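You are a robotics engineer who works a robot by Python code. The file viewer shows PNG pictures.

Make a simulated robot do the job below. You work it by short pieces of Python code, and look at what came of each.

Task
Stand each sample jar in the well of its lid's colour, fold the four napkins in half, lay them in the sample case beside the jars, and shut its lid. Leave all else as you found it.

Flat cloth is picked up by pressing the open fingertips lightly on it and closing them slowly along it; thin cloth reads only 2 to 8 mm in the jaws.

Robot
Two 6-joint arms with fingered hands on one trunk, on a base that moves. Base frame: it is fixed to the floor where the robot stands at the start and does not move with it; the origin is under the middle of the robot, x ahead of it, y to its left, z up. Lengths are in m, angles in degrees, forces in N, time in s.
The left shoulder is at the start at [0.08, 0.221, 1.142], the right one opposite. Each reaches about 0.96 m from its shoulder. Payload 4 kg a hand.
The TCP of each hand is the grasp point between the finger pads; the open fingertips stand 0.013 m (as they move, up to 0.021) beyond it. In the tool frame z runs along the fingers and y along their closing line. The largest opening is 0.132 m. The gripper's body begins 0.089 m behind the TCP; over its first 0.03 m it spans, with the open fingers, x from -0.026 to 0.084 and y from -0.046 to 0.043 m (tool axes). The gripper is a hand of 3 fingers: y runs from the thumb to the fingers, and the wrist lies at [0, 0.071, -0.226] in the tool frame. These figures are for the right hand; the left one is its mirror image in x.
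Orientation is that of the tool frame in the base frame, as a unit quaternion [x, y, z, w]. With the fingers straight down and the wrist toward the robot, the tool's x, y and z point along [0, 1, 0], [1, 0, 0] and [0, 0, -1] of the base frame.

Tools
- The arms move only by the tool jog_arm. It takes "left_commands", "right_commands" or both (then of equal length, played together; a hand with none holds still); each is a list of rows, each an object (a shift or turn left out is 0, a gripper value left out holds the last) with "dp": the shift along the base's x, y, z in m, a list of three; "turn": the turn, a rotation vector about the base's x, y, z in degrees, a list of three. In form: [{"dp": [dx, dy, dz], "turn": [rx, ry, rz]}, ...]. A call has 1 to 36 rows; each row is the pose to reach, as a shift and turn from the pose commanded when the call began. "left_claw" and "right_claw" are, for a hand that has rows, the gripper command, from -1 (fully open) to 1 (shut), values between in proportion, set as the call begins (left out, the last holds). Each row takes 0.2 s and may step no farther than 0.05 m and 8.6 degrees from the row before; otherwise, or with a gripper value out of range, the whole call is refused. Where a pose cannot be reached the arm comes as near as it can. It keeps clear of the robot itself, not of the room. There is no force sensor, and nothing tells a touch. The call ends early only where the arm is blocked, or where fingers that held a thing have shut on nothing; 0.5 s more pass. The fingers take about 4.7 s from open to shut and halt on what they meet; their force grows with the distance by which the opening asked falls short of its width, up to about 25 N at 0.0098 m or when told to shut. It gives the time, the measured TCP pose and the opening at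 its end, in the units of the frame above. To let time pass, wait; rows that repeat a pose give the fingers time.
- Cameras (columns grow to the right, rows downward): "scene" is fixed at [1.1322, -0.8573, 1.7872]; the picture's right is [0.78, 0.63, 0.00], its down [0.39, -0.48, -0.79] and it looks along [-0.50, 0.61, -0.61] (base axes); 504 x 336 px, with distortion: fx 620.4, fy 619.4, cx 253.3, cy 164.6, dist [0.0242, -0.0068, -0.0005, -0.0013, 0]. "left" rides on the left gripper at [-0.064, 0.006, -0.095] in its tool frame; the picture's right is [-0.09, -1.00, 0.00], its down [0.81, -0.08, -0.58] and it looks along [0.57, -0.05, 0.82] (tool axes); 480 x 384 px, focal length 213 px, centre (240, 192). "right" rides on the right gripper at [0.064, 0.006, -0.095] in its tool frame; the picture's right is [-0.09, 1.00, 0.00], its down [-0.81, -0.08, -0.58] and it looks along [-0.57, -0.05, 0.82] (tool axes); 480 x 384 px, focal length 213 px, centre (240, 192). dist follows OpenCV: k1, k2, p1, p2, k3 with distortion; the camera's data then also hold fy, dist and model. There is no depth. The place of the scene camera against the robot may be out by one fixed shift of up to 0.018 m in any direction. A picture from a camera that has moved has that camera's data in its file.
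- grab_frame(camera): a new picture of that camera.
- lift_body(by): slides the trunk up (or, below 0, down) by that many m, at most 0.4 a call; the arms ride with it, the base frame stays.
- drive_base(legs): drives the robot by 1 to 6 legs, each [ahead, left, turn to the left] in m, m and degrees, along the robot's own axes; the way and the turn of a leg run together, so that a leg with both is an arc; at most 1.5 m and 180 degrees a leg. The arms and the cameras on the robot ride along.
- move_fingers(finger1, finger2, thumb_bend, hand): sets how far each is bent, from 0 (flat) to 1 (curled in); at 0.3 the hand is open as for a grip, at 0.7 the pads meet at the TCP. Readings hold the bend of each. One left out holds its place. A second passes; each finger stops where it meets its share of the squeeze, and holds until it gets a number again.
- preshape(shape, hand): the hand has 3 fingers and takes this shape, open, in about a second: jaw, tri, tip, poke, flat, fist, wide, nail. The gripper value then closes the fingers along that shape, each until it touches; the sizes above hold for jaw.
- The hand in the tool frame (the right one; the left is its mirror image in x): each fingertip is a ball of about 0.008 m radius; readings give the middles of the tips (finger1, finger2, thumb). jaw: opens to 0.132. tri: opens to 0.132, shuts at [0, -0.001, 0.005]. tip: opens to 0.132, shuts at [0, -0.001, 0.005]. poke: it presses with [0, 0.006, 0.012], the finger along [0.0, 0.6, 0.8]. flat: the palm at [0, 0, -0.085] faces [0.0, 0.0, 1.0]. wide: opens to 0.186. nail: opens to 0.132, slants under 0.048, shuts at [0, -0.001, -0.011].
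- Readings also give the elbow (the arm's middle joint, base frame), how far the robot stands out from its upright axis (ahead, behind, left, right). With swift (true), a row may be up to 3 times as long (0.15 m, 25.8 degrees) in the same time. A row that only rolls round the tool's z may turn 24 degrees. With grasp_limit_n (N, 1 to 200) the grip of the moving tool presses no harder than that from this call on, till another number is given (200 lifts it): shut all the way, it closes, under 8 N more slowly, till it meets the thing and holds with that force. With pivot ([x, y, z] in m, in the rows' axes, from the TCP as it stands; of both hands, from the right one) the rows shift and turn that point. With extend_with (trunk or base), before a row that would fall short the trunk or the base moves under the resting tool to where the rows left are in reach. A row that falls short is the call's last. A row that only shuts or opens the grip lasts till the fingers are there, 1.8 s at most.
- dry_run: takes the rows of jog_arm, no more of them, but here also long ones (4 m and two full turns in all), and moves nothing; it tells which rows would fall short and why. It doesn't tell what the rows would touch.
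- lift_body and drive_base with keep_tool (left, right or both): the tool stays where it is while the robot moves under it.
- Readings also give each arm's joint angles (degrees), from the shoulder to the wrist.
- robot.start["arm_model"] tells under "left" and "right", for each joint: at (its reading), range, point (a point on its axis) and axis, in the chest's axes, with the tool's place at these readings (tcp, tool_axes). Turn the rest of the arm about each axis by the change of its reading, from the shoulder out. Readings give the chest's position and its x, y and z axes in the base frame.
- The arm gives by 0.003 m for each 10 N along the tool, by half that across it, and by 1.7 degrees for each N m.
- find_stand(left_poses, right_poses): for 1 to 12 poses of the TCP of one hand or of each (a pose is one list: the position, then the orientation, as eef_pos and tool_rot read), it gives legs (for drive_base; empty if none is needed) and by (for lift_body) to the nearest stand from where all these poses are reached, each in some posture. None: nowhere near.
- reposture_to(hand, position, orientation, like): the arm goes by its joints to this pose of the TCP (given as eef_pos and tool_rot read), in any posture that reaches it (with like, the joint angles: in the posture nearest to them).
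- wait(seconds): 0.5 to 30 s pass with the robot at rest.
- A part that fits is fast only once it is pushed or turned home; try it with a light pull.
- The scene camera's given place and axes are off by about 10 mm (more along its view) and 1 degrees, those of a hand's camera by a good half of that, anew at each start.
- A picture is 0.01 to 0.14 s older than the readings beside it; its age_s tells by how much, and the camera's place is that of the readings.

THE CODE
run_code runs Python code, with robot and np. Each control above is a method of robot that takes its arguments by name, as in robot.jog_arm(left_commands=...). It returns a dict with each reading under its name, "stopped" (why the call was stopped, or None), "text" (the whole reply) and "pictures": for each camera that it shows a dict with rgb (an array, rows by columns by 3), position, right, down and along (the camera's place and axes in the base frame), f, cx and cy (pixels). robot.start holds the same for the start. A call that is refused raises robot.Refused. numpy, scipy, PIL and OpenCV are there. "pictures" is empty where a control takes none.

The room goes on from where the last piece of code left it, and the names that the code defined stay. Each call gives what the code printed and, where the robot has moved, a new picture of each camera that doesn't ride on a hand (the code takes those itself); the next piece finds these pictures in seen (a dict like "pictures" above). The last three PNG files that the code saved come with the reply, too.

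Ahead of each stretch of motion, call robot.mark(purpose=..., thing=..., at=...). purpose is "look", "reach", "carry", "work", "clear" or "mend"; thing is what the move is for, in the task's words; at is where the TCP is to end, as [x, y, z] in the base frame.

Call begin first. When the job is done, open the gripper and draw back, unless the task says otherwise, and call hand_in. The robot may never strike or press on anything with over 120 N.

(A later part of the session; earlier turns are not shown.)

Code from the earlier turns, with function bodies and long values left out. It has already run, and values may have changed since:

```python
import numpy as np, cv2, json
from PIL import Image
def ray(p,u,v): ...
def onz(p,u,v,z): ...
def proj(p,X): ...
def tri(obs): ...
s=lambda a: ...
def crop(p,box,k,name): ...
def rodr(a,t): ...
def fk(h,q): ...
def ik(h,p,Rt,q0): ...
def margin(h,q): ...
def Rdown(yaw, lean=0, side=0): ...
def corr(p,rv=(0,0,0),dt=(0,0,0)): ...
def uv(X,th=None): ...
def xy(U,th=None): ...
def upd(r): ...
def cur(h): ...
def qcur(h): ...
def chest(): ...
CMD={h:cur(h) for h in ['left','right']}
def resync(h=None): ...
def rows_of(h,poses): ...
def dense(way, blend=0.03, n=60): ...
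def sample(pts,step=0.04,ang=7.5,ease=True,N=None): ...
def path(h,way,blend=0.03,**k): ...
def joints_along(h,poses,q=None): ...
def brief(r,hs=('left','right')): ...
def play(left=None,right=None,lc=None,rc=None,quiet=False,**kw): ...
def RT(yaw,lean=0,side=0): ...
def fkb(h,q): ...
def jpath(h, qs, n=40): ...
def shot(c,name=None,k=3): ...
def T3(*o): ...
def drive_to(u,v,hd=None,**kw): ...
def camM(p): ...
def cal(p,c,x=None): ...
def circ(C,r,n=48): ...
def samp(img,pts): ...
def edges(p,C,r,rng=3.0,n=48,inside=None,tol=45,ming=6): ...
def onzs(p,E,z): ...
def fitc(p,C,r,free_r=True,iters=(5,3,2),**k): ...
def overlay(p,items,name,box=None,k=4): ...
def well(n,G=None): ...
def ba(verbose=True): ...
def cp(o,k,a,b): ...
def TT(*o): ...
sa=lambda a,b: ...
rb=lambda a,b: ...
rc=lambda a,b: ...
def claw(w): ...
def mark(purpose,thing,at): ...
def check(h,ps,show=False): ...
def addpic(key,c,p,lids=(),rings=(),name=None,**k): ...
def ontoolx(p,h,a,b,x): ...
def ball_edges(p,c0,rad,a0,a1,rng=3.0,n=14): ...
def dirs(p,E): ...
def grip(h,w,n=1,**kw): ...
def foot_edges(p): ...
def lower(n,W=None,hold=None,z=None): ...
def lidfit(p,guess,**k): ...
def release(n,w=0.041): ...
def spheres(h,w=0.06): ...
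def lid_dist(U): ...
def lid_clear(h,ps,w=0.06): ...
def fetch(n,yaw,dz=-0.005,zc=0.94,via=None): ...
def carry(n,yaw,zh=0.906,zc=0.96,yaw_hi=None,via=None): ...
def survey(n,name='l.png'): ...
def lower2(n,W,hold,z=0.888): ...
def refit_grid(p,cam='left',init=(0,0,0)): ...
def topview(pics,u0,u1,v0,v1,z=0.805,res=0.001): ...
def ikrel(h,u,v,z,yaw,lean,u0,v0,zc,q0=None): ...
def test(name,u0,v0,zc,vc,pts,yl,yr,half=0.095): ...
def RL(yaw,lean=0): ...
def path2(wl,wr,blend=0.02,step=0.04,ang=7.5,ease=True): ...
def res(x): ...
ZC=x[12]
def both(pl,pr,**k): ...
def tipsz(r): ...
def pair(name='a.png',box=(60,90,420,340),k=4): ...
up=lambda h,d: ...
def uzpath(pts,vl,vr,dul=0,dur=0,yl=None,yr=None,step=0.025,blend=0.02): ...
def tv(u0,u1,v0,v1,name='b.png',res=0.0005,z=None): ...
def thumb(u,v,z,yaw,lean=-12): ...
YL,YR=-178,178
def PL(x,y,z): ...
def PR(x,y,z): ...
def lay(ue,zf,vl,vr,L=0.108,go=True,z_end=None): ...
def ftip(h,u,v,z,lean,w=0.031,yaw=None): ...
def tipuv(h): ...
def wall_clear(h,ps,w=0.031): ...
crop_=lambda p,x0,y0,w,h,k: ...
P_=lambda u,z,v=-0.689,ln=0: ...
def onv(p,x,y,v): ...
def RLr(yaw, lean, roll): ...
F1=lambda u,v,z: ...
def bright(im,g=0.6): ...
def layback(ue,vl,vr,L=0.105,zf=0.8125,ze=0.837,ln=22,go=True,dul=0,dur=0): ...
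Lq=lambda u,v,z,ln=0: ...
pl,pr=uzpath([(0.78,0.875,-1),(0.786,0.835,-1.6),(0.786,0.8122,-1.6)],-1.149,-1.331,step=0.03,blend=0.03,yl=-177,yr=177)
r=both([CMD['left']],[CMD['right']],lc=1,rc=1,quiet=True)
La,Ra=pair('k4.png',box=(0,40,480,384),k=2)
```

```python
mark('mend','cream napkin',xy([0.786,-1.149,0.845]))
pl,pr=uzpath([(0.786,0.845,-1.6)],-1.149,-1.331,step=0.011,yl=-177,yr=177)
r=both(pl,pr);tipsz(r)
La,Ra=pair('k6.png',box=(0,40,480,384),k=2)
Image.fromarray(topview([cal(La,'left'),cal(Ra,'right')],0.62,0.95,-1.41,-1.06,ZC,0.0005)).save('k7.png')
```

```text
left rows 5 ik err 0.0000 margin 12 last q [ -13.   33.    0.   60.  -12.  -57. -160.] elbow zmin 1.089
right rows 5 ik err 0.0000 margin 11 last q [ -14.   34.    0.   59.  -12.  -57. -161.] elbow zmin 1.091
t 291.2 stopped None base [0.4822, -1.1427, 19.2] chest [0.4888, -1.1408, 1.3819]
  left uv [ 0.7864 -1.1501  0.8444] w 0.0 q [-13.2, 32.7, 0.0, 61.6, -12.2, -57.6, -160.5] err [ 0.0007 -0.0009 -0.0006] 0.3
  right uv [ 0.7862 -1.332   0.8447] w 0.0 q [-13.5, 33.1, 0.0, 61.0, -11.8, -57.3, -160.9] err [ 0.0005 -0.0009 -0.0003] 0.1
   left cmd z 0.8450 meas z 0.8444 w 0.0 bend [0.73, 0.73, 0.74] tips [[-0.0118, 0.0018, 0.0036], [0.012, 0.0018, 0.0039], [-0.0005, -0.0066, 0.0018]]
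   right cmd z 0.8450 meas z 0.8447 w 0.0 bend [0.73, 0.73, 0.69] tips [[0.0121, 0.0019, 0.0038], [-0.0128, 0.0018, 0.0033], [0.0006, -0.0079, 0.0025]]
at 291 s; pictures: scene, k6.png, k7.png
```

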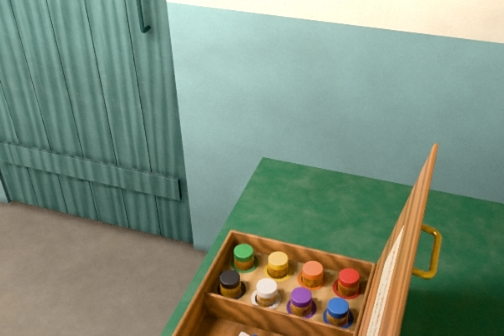

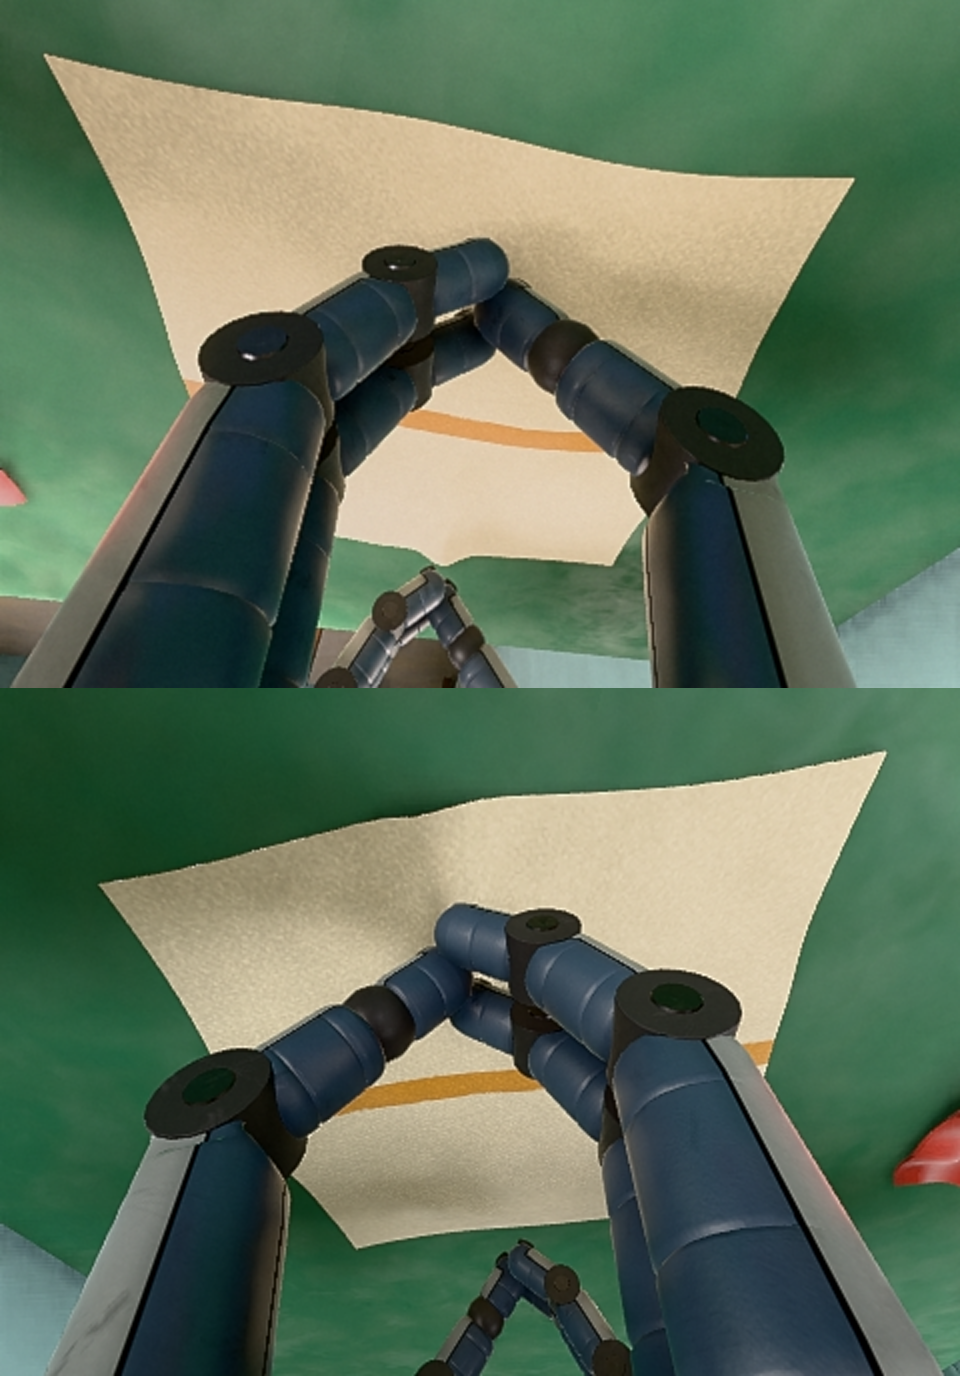

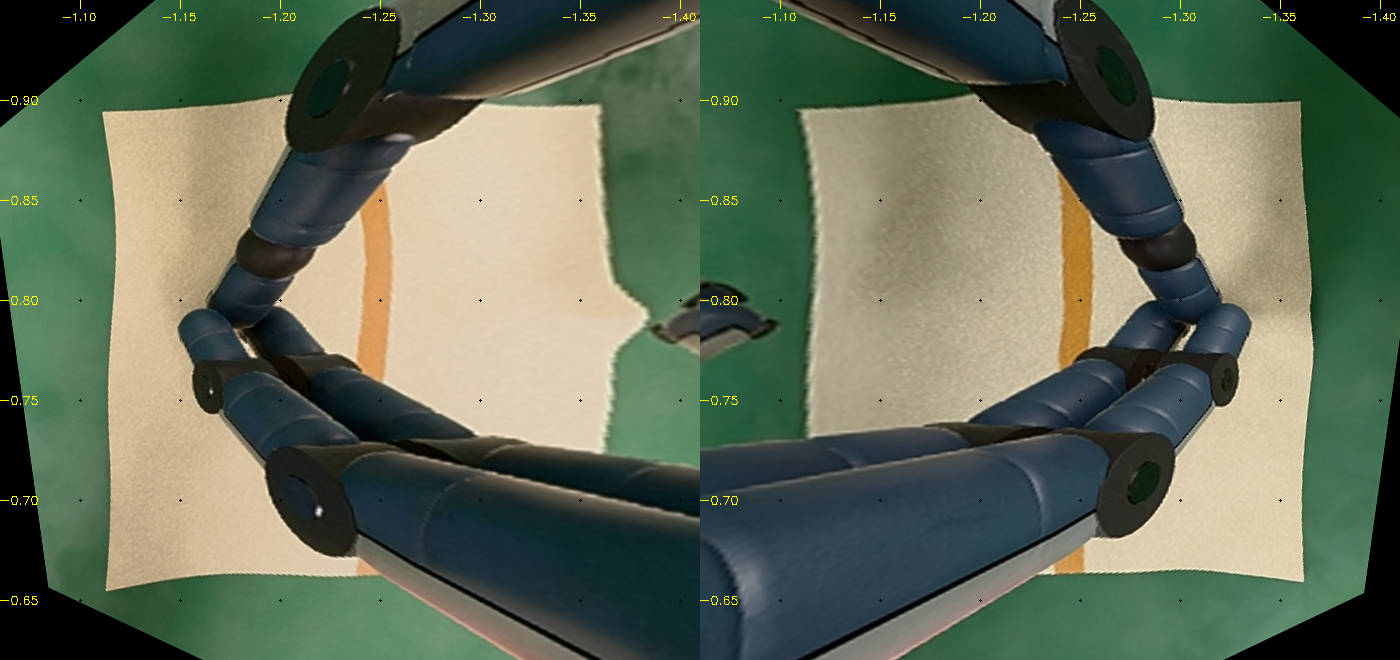

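```python
mark('reach','cream napkin',xy([0.7675,-1.149,0.8135]))
for h in ('left','right'):
    r=upd(robot.move_fingers(finger1=0.675,finger2=0.675,thumb_bend=0.52,hand=h))
pl,pr=uzpath([(0.7675,0.832,-3),(0.7675,0.8132,-3)],-1.149,-1.331,step=0.012,blend=0.008,yl=-177,yr=177)
r=both(pl,pr);tipsz(r);print(tipuv('left'),tipuv('right'))
```

```text
left rows 5 ik err 0.0000 margin 12 last q [ -13.   31.    0.   59.  -12.  -55. -159.] elbow zmin 1.079
right rows 5 ik err 0.0000 margin 11 last q [ -14.   31.    0.   58.  -12.  -54. -160.] elbow zmin 1.081
t 295.2 stopped None base [0.4822, -1.1427, 19.2] chest [0.4867, -1.1417, 1.3821]
  left uv [ 0.7678 -1.1508  0.8165] w 0.0375 q [-13.4, 30.3, 0.0, 60.7, -12.2, -55.3, -159.6] err [ 0.0009 -0.0016  0.0033] 0.6
  right uv [ 0.7676 -1.3323  0.8167] w 0.0375 q [-13.7, 30.8, 0.0, 60.0, -12.0, -55.1, -159.9] err [ 0.0005 -0.0012  0.0035] 0.4
   left cmd z 0.8132 meas z 0.8165 w 0.0375 bend [0.67, 0.67, 0.52] tips [[-0.0125, 0.0124, 0.0046], [0.0125, 0.0135, 0.0055], [-0.0001, -0.0384, 0.0039]]
   right cmd z 0.8132 meas z 0.8167 w 0.0375 bend [0.67, 0.67, 0.52] tips [[0.0126, 0.0129, 0.0051], [-0.0124, 0.0122, 0.0047], [0.0, -0.0379, 0.0048]]
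[[ 0.7546 -1.1389  0.8124]
 [ 0.7547 -1.164   0.8116]
 [ 0.8059 -1.1489  0.8109]] [[ 0.7538 -1.3442  0.8122]
 [ 0.7558 -1.3193  0.8126]
 [ 0.8052 -1.3343  0.8102]]
at 295 s; pictures: scene
```

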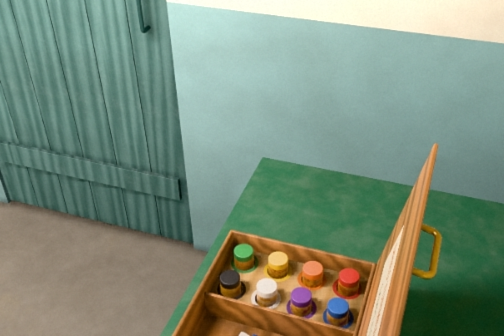

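```python
mark('work','cream napkin',xy([0.7675,-1.149,0.8135]))
for h in ('left','right'):
    r=upd(robot.move_fingers(thumb_bend=0.74,hand=h))
tipsz(r);print(tipuv('left'),tipuv('right'))
La,Ra=pair('k8.png',box=(0,40,480,384),k=2)
Image.fromarray(topview([cal(La,'left'),cal(Ra,'right')],0.62,0.95,-1.41,-1.06,ZC,0.0005)).save('k9.png')
```

```text
left cmd z 0.8132 meas z 0.8139 w 0.0065 bend [0.67, 0.67, 0.73] tips [[-0.0125, 0.0124, 0.0046], [0.0125, 0.0135, 0.0055], [-0.0005, -0.0047, 0.0014]]
   right cmd z 0.8132 meas z 0.8146 w 0.0077 bend [0.67, 0.67, 0.72] tips [[0.0126, 0.0129, 0.0051], [-0.0118, 0.0147, 0.0048], [0.0002, -0.0058, 0.0032]]
[[ 0.7548 -1.139   0.81  ]
 [ 0.7548 -1.164   0.8091]
 [ 0.7726 -1.1501  0.8123]] [[ 0.7542 -1.3438  0.8101]
 [ 0.7537 -1.3194  0.8105]
 [ 0.7736 -1.3324  0.8111]]
at 298 s; pictures: scene, k8.png, k9.png
```

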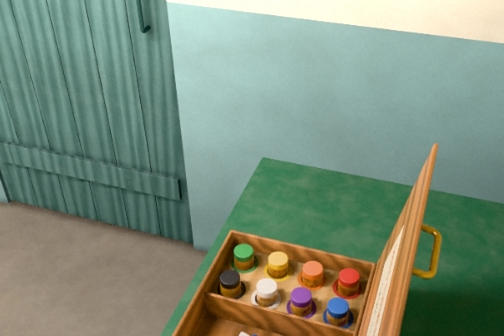

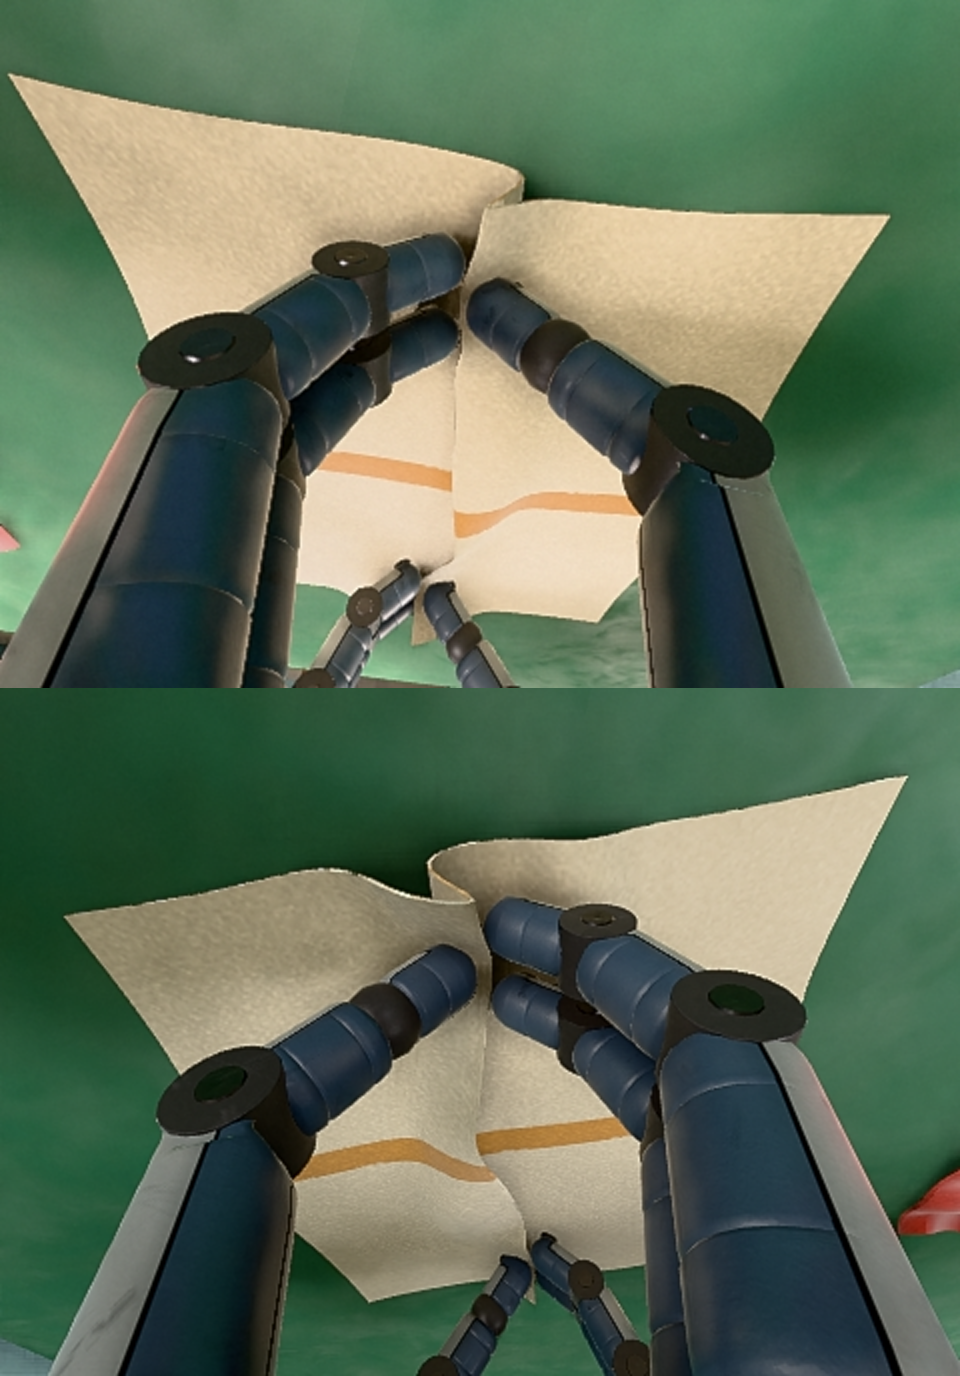

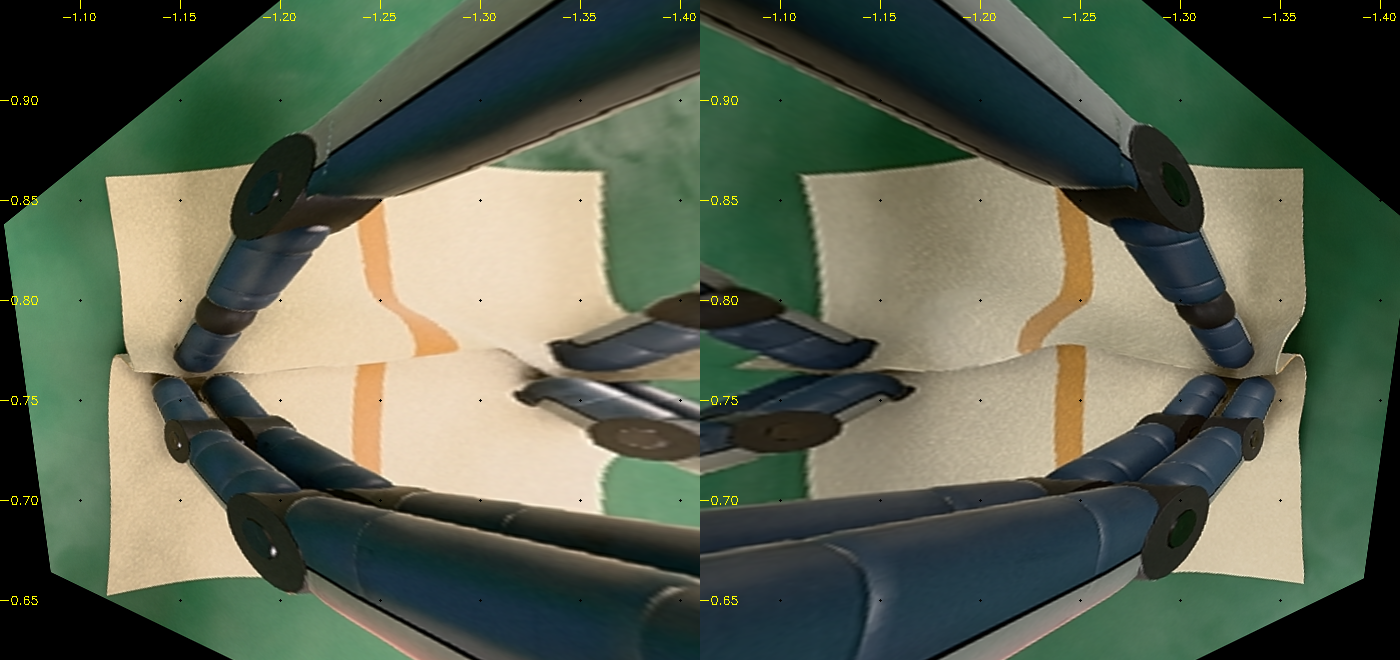

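```python
r=both([CMD['left']],[CMD['right']],lc=1,rc=1,quiet=True);print(r['stopped']);tipsz(r)
mark('work','cream napkin',xy([0.575,-1.148,1.03]))
pl,pr=uzpath([(0.7675,0.84,-2),(0.745,0.965,0),(0.575,1.03,0)],[-1.149,-1.1485,-1.1485],[-1.331,-1.3315,-1.3315],step=0.03,blend=0.05,yl=[-177,-177,YL],yr=[177,177,YR])
r=both(pl,pr);tipsz(r)
La,Ra=pair('l1.png',box=(0,0,480,384),k=2)
Image.fromarray(np.concatenate([crop_(La,170,60,130,170,6),crop_(Ra,170,60,130,170,6)],1)).save('l2.png')
```

```text
None
   left cmd z 0.8132 meas z 0.8158 w 0.0 bend [0.69, 0.68, 0.7] tips [[-0.0124, 0.0079, 0.006], [0.0119, 0.0095, 0.0075], [0.0006, -0.0061, 0.0038]]
   right cmd z 0.8132 meas z 0.8162 w 0.0 bend [0.69, 0.7, 0.7] tips [[0.0125, 0.0092, 0.0081], [-0.0122, 0.0075, 0.0063], [0.0, -0.0075, 0.0049]]
left rows 13 ik err 0.0000 margin 7 last q [ -20.   12.    0.  126.  -15. -100. -165.] elbow zmin 1.024
right rows 13 ik err 0.0000 margin 7 last q [ -21.   13.    0.  126.  -14. -100. -165.] elbow zmin 1.025
t 302.1 stopped None base [0.4822, -1.1427, 19.2] chest [0.4873, -1.1413, 1.3819]
  left uv [ 0.5751 -1.1501  1.0299] w 0.0 q [-20.8, 12.4, 0.0, 126.6, -15.0, -101.0, -164.5] err [ 0.0006 -0.0015 -0.0001] 0.3
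  right uv [ 0.5745 -1.3328  1.0306] w 0.0 q [-20.8, 12.5, 0.0, 126.5, -14.3, -100.9, -165.3] err [-0.0001 -0.0014  0.0006] 0.3
   left cmd z 1.0300 meas z 1.0299 w 0.0 bend [0.71, 0.72, 0.7] tips [[-0.0126, 0.0054, 0.0052], [0.0119, 0.0038, 0.0045], [-0.0004, -0.0045, 0.0034]]
   right cmd z 1.0300 meas z 1.0306 w 0.0 bend [0.71, 0.72, 0.72] tips [[0.0112, 0.0047, 0.005], [-0.012, 0.0048, 0.0057], [0.0, -0.0051, 0.0029]]
at 302 s; pictures: scene, l1.png, l2.png
```

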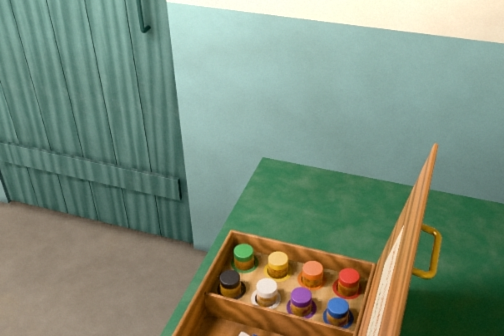

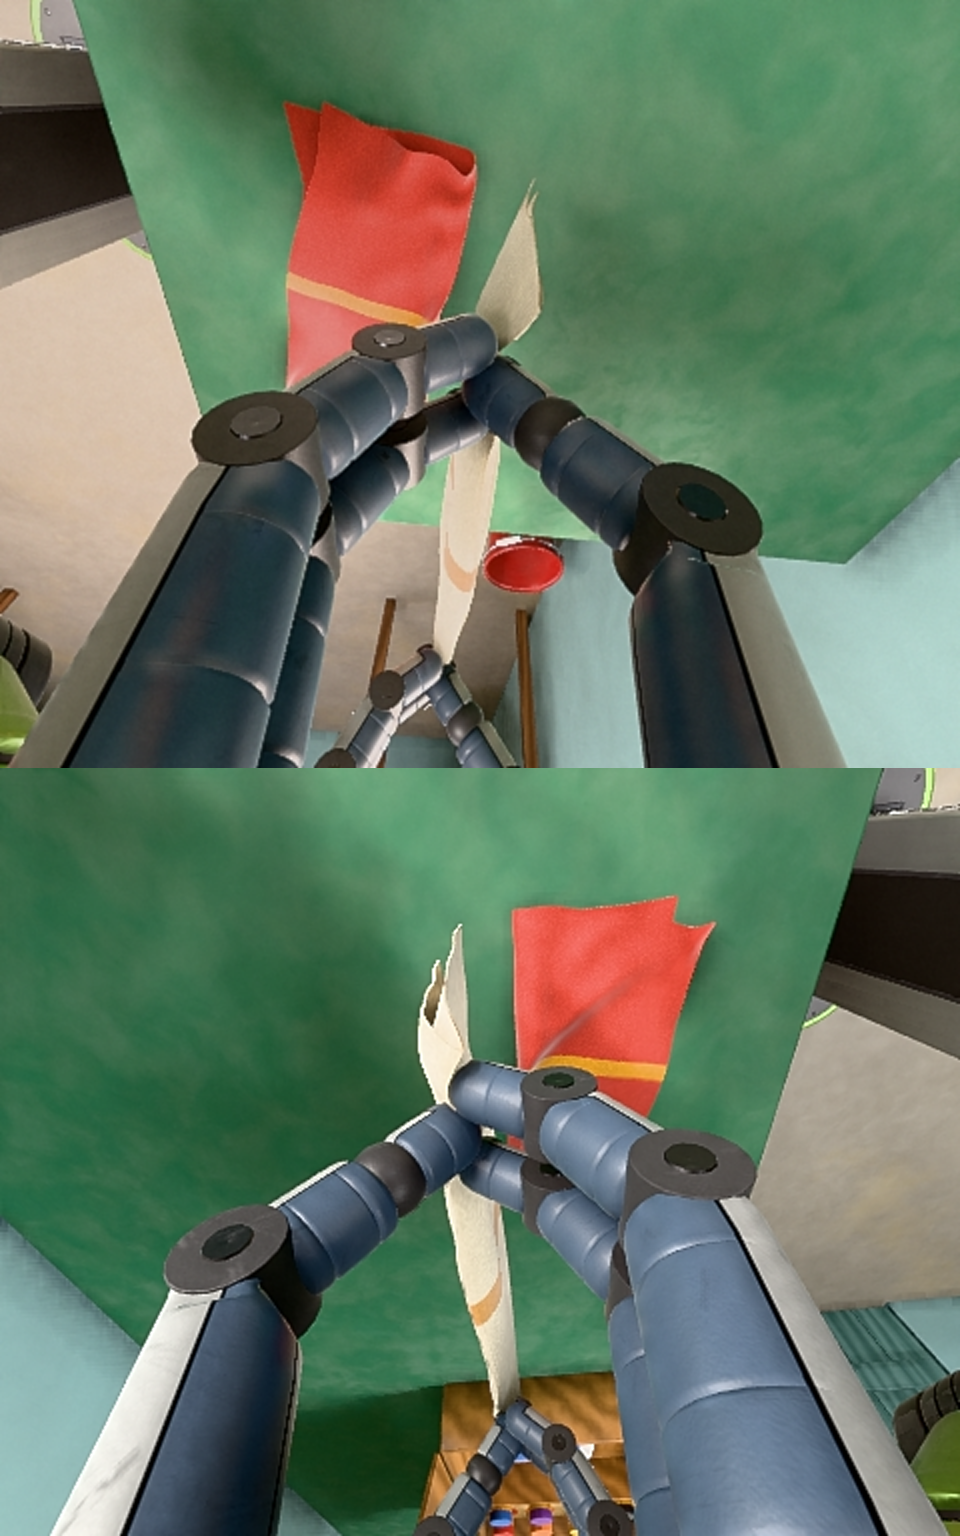

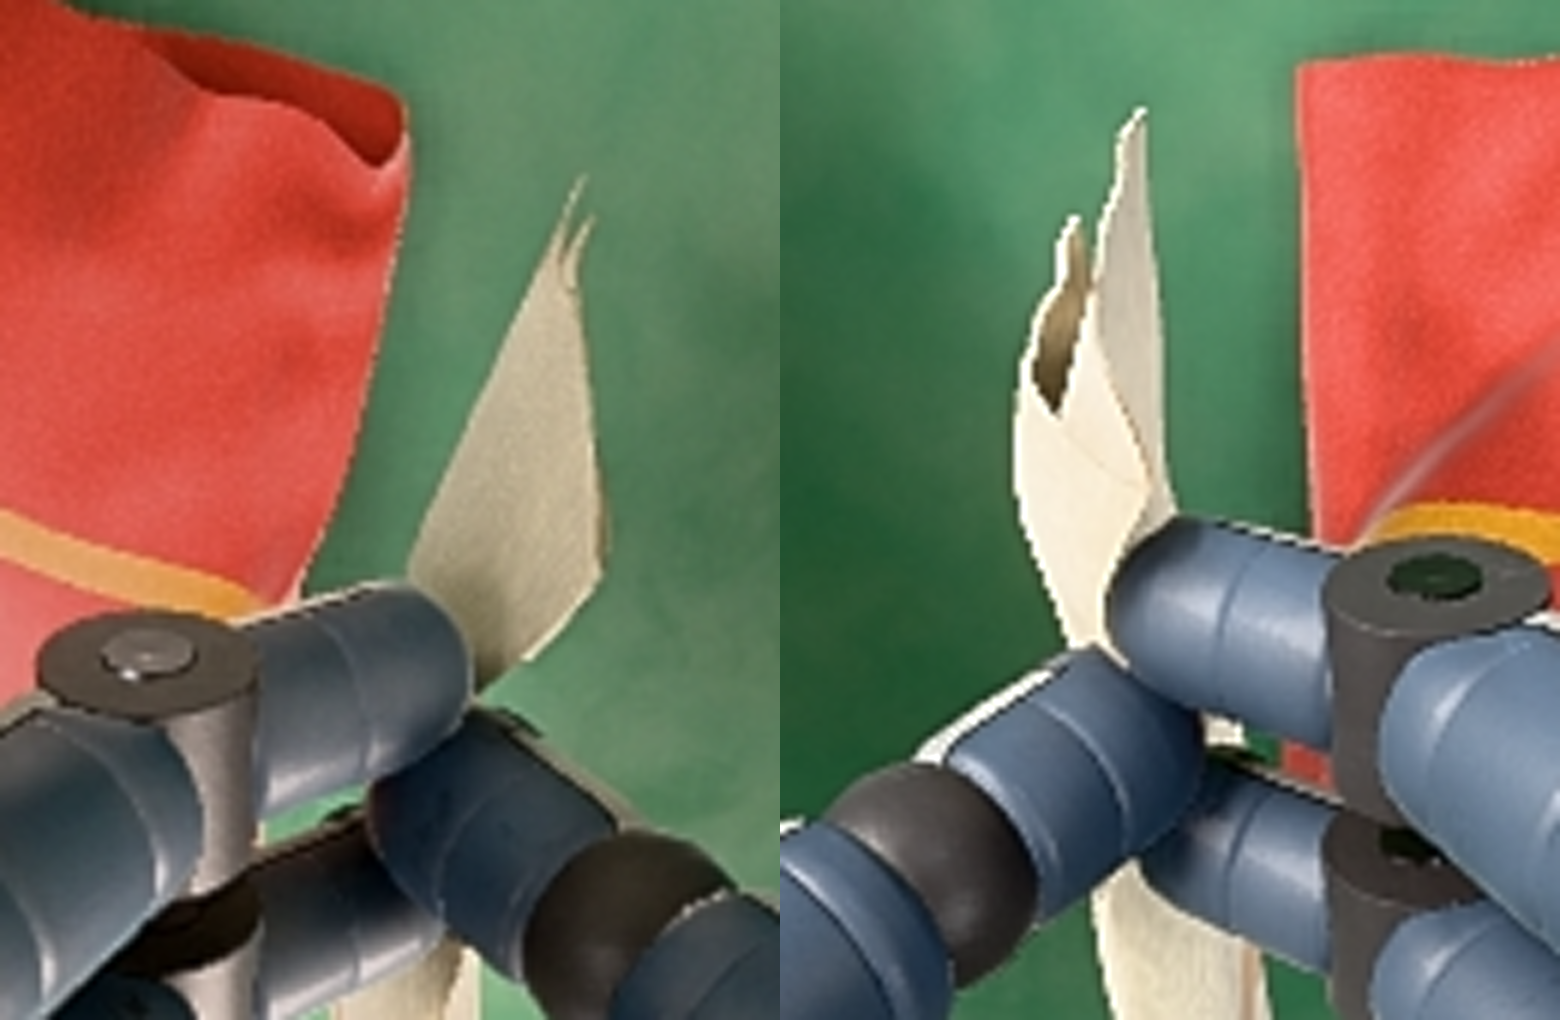

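```python
mark('carry','cream napkin',xy([0.575,-0.514,1.03]))
r=drive_to(0.073,-0.603)
La,Ra=pair('l3.png',box=(0,0,480,384),k=2)
```

```text
leg [-0.0023883056224633077, 0.6351149902129002, 0.41275549480235796]
t 306.2 stopped None base [0.2703, -0.5466, 20.0] chest [0.2746, -0.5487, 1.3819]
  left uv [ 0.5713 -0.5127  1.0301] w 0.0 q [-20.8, 12.4, 0.0, 126.5, -14.9, -101.0, -164.5] err [0. 0. 0.] 0.0
  right uv [ 0.5732 -0.6954  1.0303] w 0.0 q [-20.8, 12.5, 0.0, 126.5, -14.3, -100.9, -165.3] err [0. 0. 0.] 0.0
base uv [ 0.0723 -0.6055  0.    ] [[0.94, 0.3411, -0.0023], [-0.3411, 0.94, 0.0013], [0.0026, -0.0005, 1.0]]
at 307 s; pictures: scene, l3.png
```

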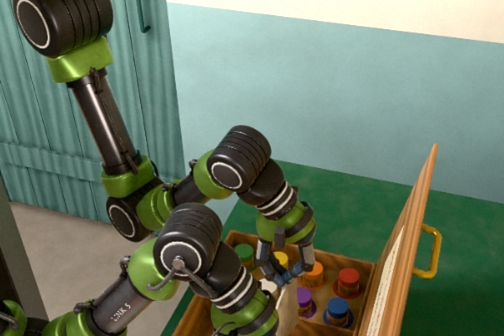

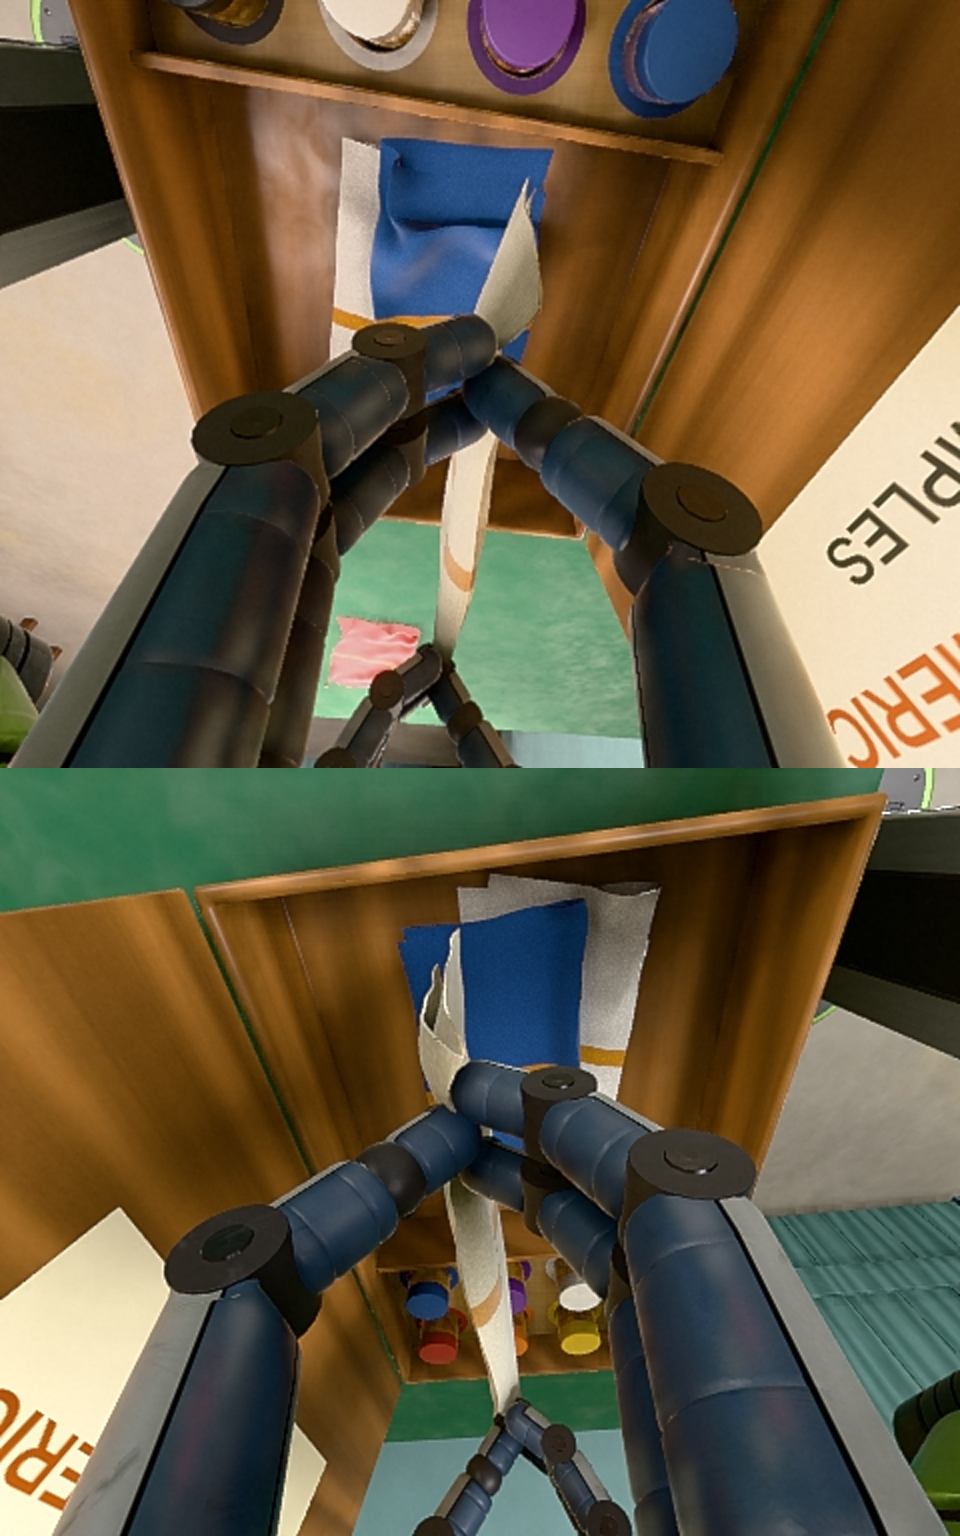

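```python
def layback(ue,vl,vr,L=0.105,zf=0.8125,ze=0.837,ln=22,go=True,dul=0,dur=0,run=0.117):
    ua=ue+run;zt=zf+L+0.005
    pts=[(ua-0.014,zt+0.045,5),(ua,zt+0.012,9),(ua-0.032,zt-0.010,12),(ue+0.012,ze+0.005,ln),(ue,ze,ln)]
    pl,pr=uzpath(pts,vl,vr,step=0.018,blend=0.014,dul=dul,dur=dur)
    c=min(lid_clear('left',pl,0.0),lid_clear('right',pr,0.0))
    print('lid',round(c,4),wall_clear('left',pl,0.03),wall_clear('right',pr,0.03));assert c>0.01
    if go: return both(pl,pr)
mark('carry','cream napkin',xy([0.535,-0.513,0.848]))
r=layback(0.535,-0.513,-0.6955,L=0.118,ze=0.848,run=0.12);print(tipuv('left'),tipuv('right'))
La,Ra=pair('l4.png',box=(0,0,480,384),k=2)
Image.fromarray(bright(topview([cal(La,'left'),cal(Ra,'right')],0.43,0.70,-0.76,-0.45,0.816,0.0004),0.8)).save('l5.png')
```

```text
left rows 17 ik err 0.0000 margin 8 last q [ -29.  -18.    0.  117.  -37.  -47. -137.] elbow zmin 1.006
right rows 17 ik err 0.0000 margin 7 last q [ -30.  -17.    0.  117.  -39.  -49. -135.] elbow zmin 1.005
lid 0.0265 {'back': np.float64(0.0394), 'front': np.float64(0.0594), 'right': np.float64(0.2035), 'div': np.float64(0.0244), 'jars': np.float64(0.0246)} {'back': np.float64(0.0394), 'front': np.float64(0.0594), 'right': np.float64(0.0178), 'div': np.float64(0.2031), 'jars': np.float64(0.216)}
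t 310.7 stopped None base [0.2702, -0.5464, 20.0] chest [0.2722, -0.5474, 1.3819]
  left uv [ 0.5347 -0.5118  0.8484] w 0.0 q [-29.5, -17.6, 0.0, 117.0, -37.5, -47.6, -136.4] err [-0.0007  0.0011  0.0004] 0.2
  right uv [ 0.5346 -0.6941  0.8486] w 0.0 q [-30.2, -17.5, 0.0, 117.0, -38.7, -48.9, -134.9] err [-0.0009  0.0012  0.0006] 0.2
[[ 0.5321 -0.5007  0.8403]
 [ 0.5352 -0.5242  0.8444]
 [ 0.538  -0.5118  0.8465]] [[ 0.5317 -0.7051  0.8421]
 [ 0.5326 -0.6819  0.8417]
 [ 0.5404 -0.6942  0.8478]]
at 311 s; pictures: scene, l4.png, l5.png
```

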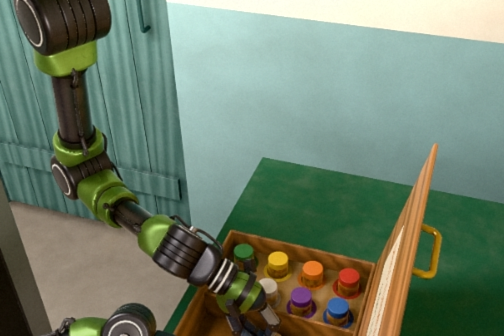

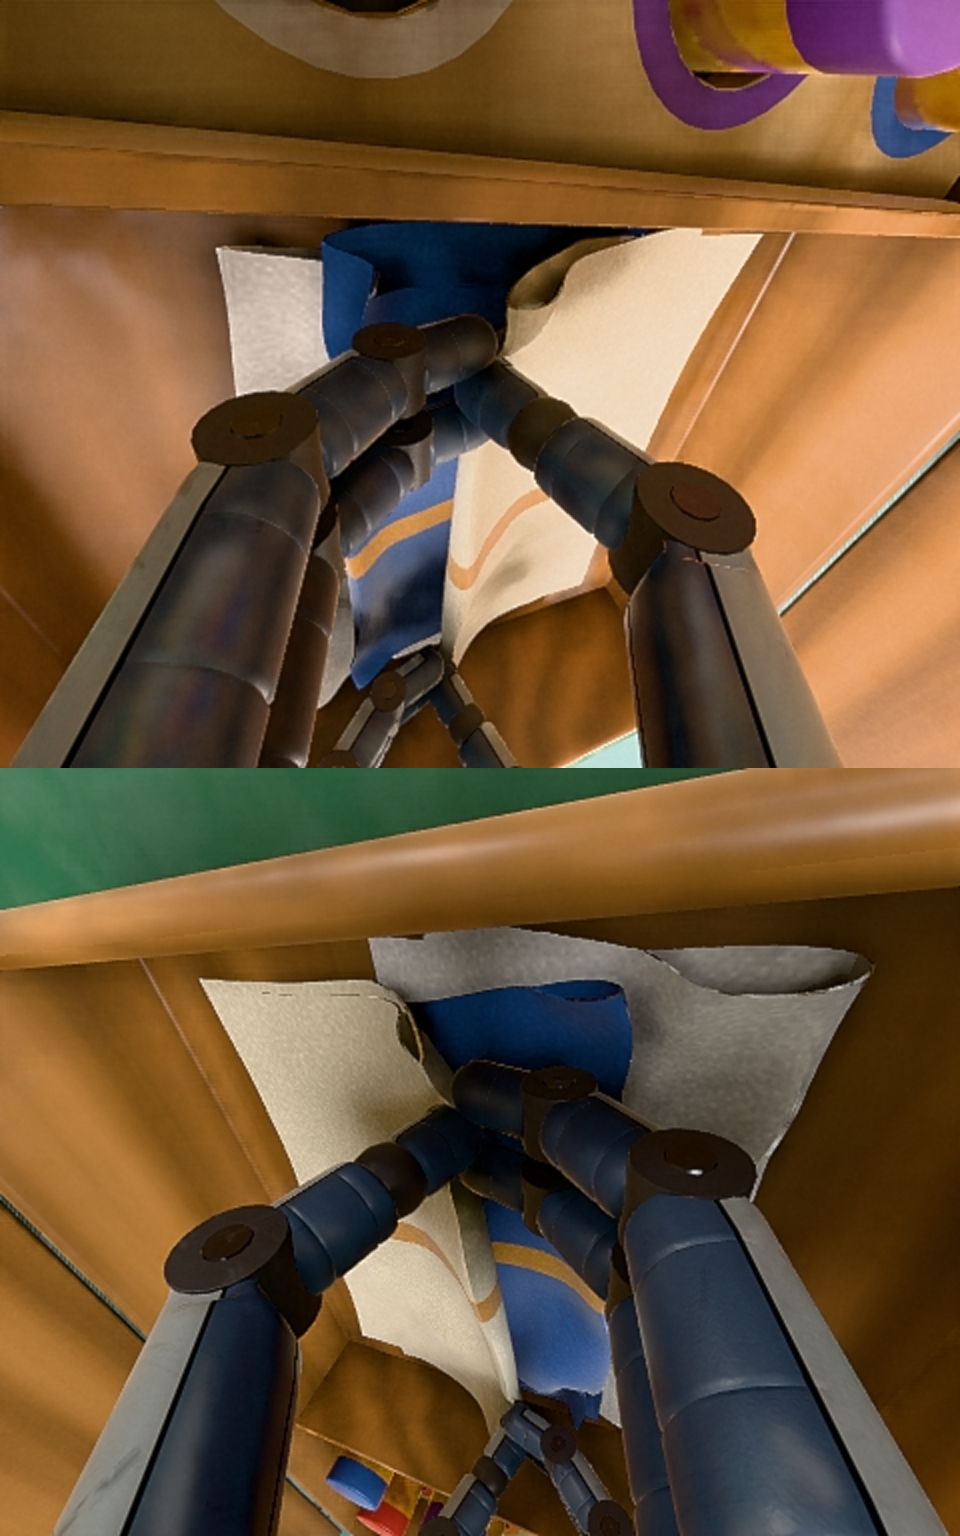

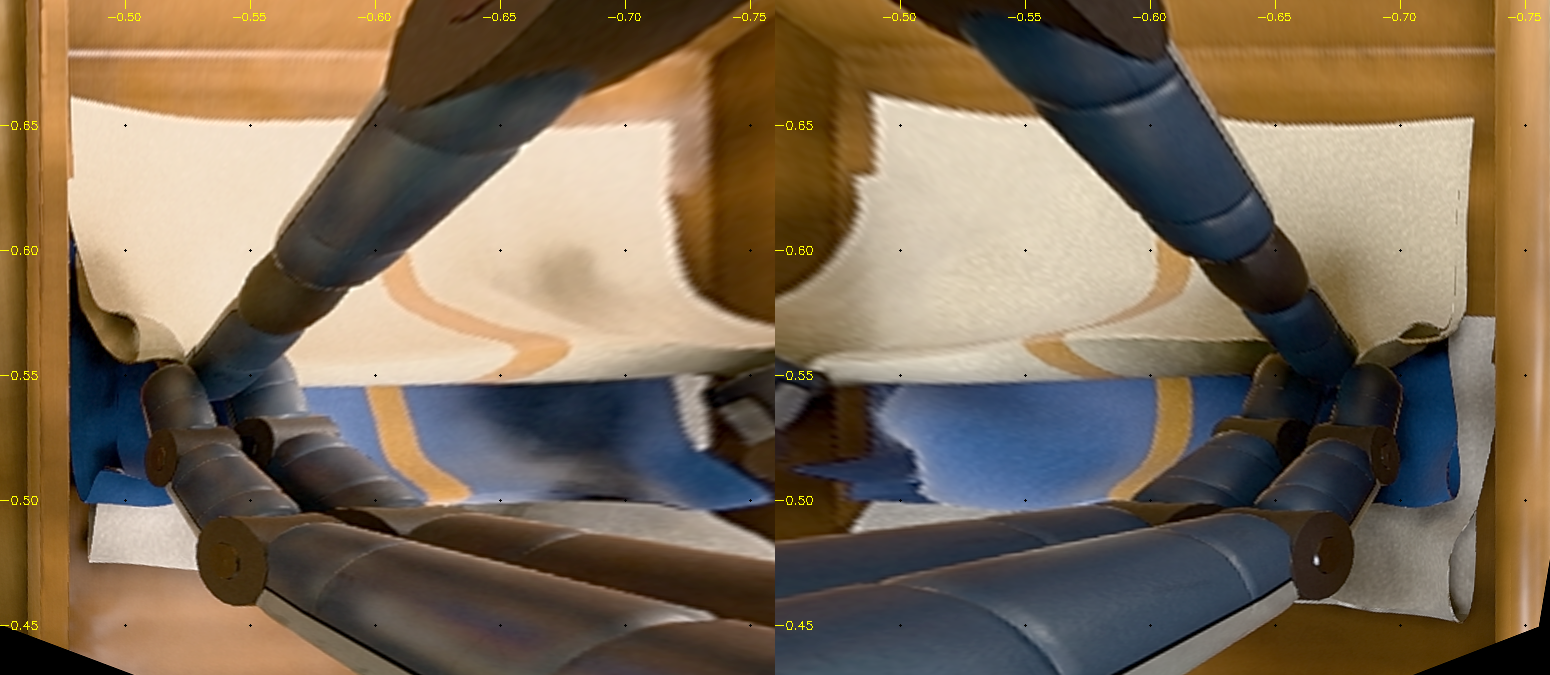

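```python
def enh(im):
    g=im.astype(float);lo,hi=np.percentile(g,2),np.percentile(g,99.5);return np.clip((g-lo)/(hi-lo)*255,0,255).astype(np.uint8)
def avg(cam,n=6):
    ps=[shot(cam) for _ in range(n)];q=dict(ps[0]);q['rgb']=np.mean([p['rgb'] for p in ps],0).round().astype(np.uint8);return q
La,Ra=avg('left'),avg('right')
Image.fromarray(np.concatenate([np.concatenate([enh(crop_(Ra,90,90,130,90,6)),enh(crop_(La,260,100,130,90,6))],1),np.concatenate([enh(crop_(La,210,260,130,90,6)),enh(crop_(Ra,150,240,130,90,6))],1)],0)).save('l6.png')
```

```text
at 311 s; pictures: l6.png
```

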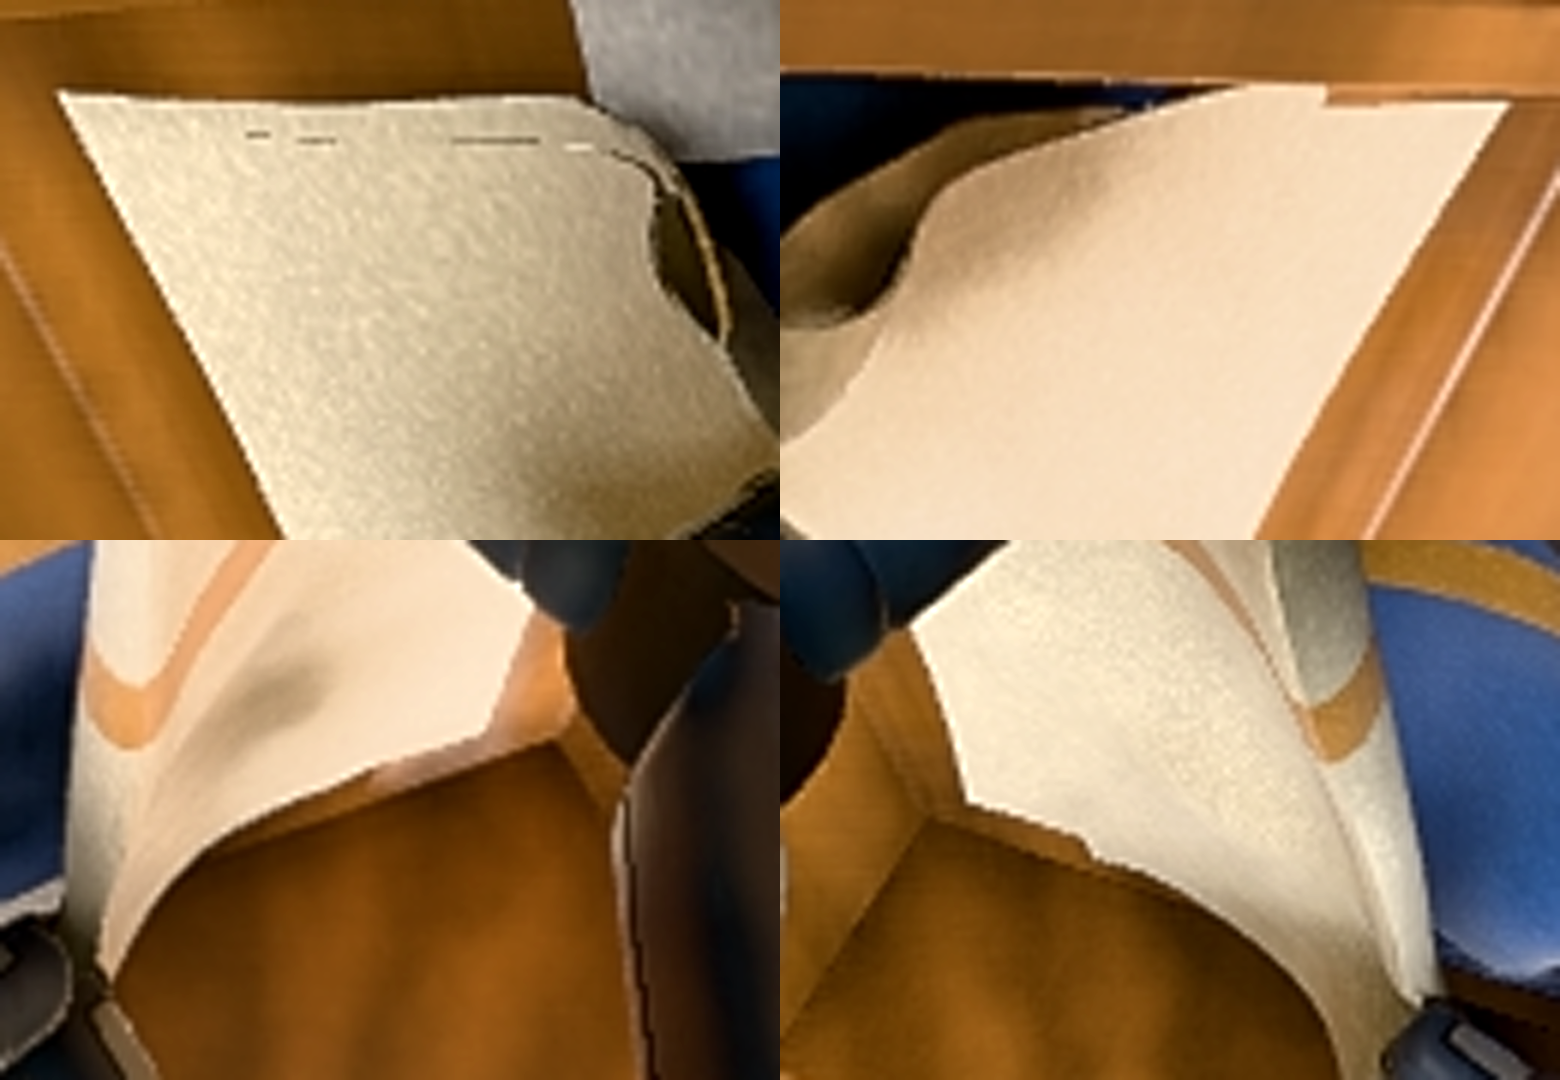

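```python
mark('clear','cream napkin',xy([0.575,-0.516,0.945]))
r=both([CMD['left']],[CMD['right']],lc=claw(0.034),rc=claw(0.034),quiet=True);print(r['stopped'],tipuv('left'),tipuv('right'))
pl,pr=uzpath([(0.533,0.87,20),(0.575,0.945,0)],[-0.513,-0.518],[-0.6955,-0.693],step=0.028,blend=0.015)
r=both(pl,pr)
La,Ra=avg('left'),avg('right')
Image.fromarray(np.concatenate([crop_(La,100,50,260,240,4),crop_(Ra,120,50,260,240,4)],0)).save('l7.png')
Image.fromarray(bright(topview([cal(La,'left'),cal(Ra,'right')],0.43,0.70,-0.76,-0.45,0.816,0.0004),0.9)).save('l8.png')
```

```text
None [[ 0.513  -0.5009  0.8343]
 [ 0.5134 -0.5246  0.834 ]
 [ 0.5598 -0.5106  0.8543]] [[ 0.5126 -0.7051  0.8345]
 [ 0.5137 -0.6812  0.8357]
 [ 0.5598 -0.6946  0.8547]]
left rows 6 ik err 0.0000 margin 11 last q [ -21.    6.    0.  118.  -14.  -86. -161.] elbow zmin 1.005
right rows 6 ik err 0.0000 margin 11 last q [ -21.    5.    0.  118.  -15.  -86. -161.] elbow zmin 1.005
t 314.2 stopped None base [0.2702, -0.5464, 20.0] chest [0.2735, -0.547, 1.3819]
  left uv [ 0.5741 -0.517   0.9445] w 0.0335 q [-21.4, 4.9, 0.0, 119.0, -14.7, -86.2, -161.2] err [-0.0012  0.0006 -0.0005] 0.2
  right uv [ 0.5748 -0.6919  0.9457] w 0.0332 q [-21.2, 4.9, 0.0, 119.2, -15.0, -86.7, -160.9] err [-0.0005  0.001   0.0007] 0.3
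at 314 s; pictures: scene, l7.png, l8.png
```

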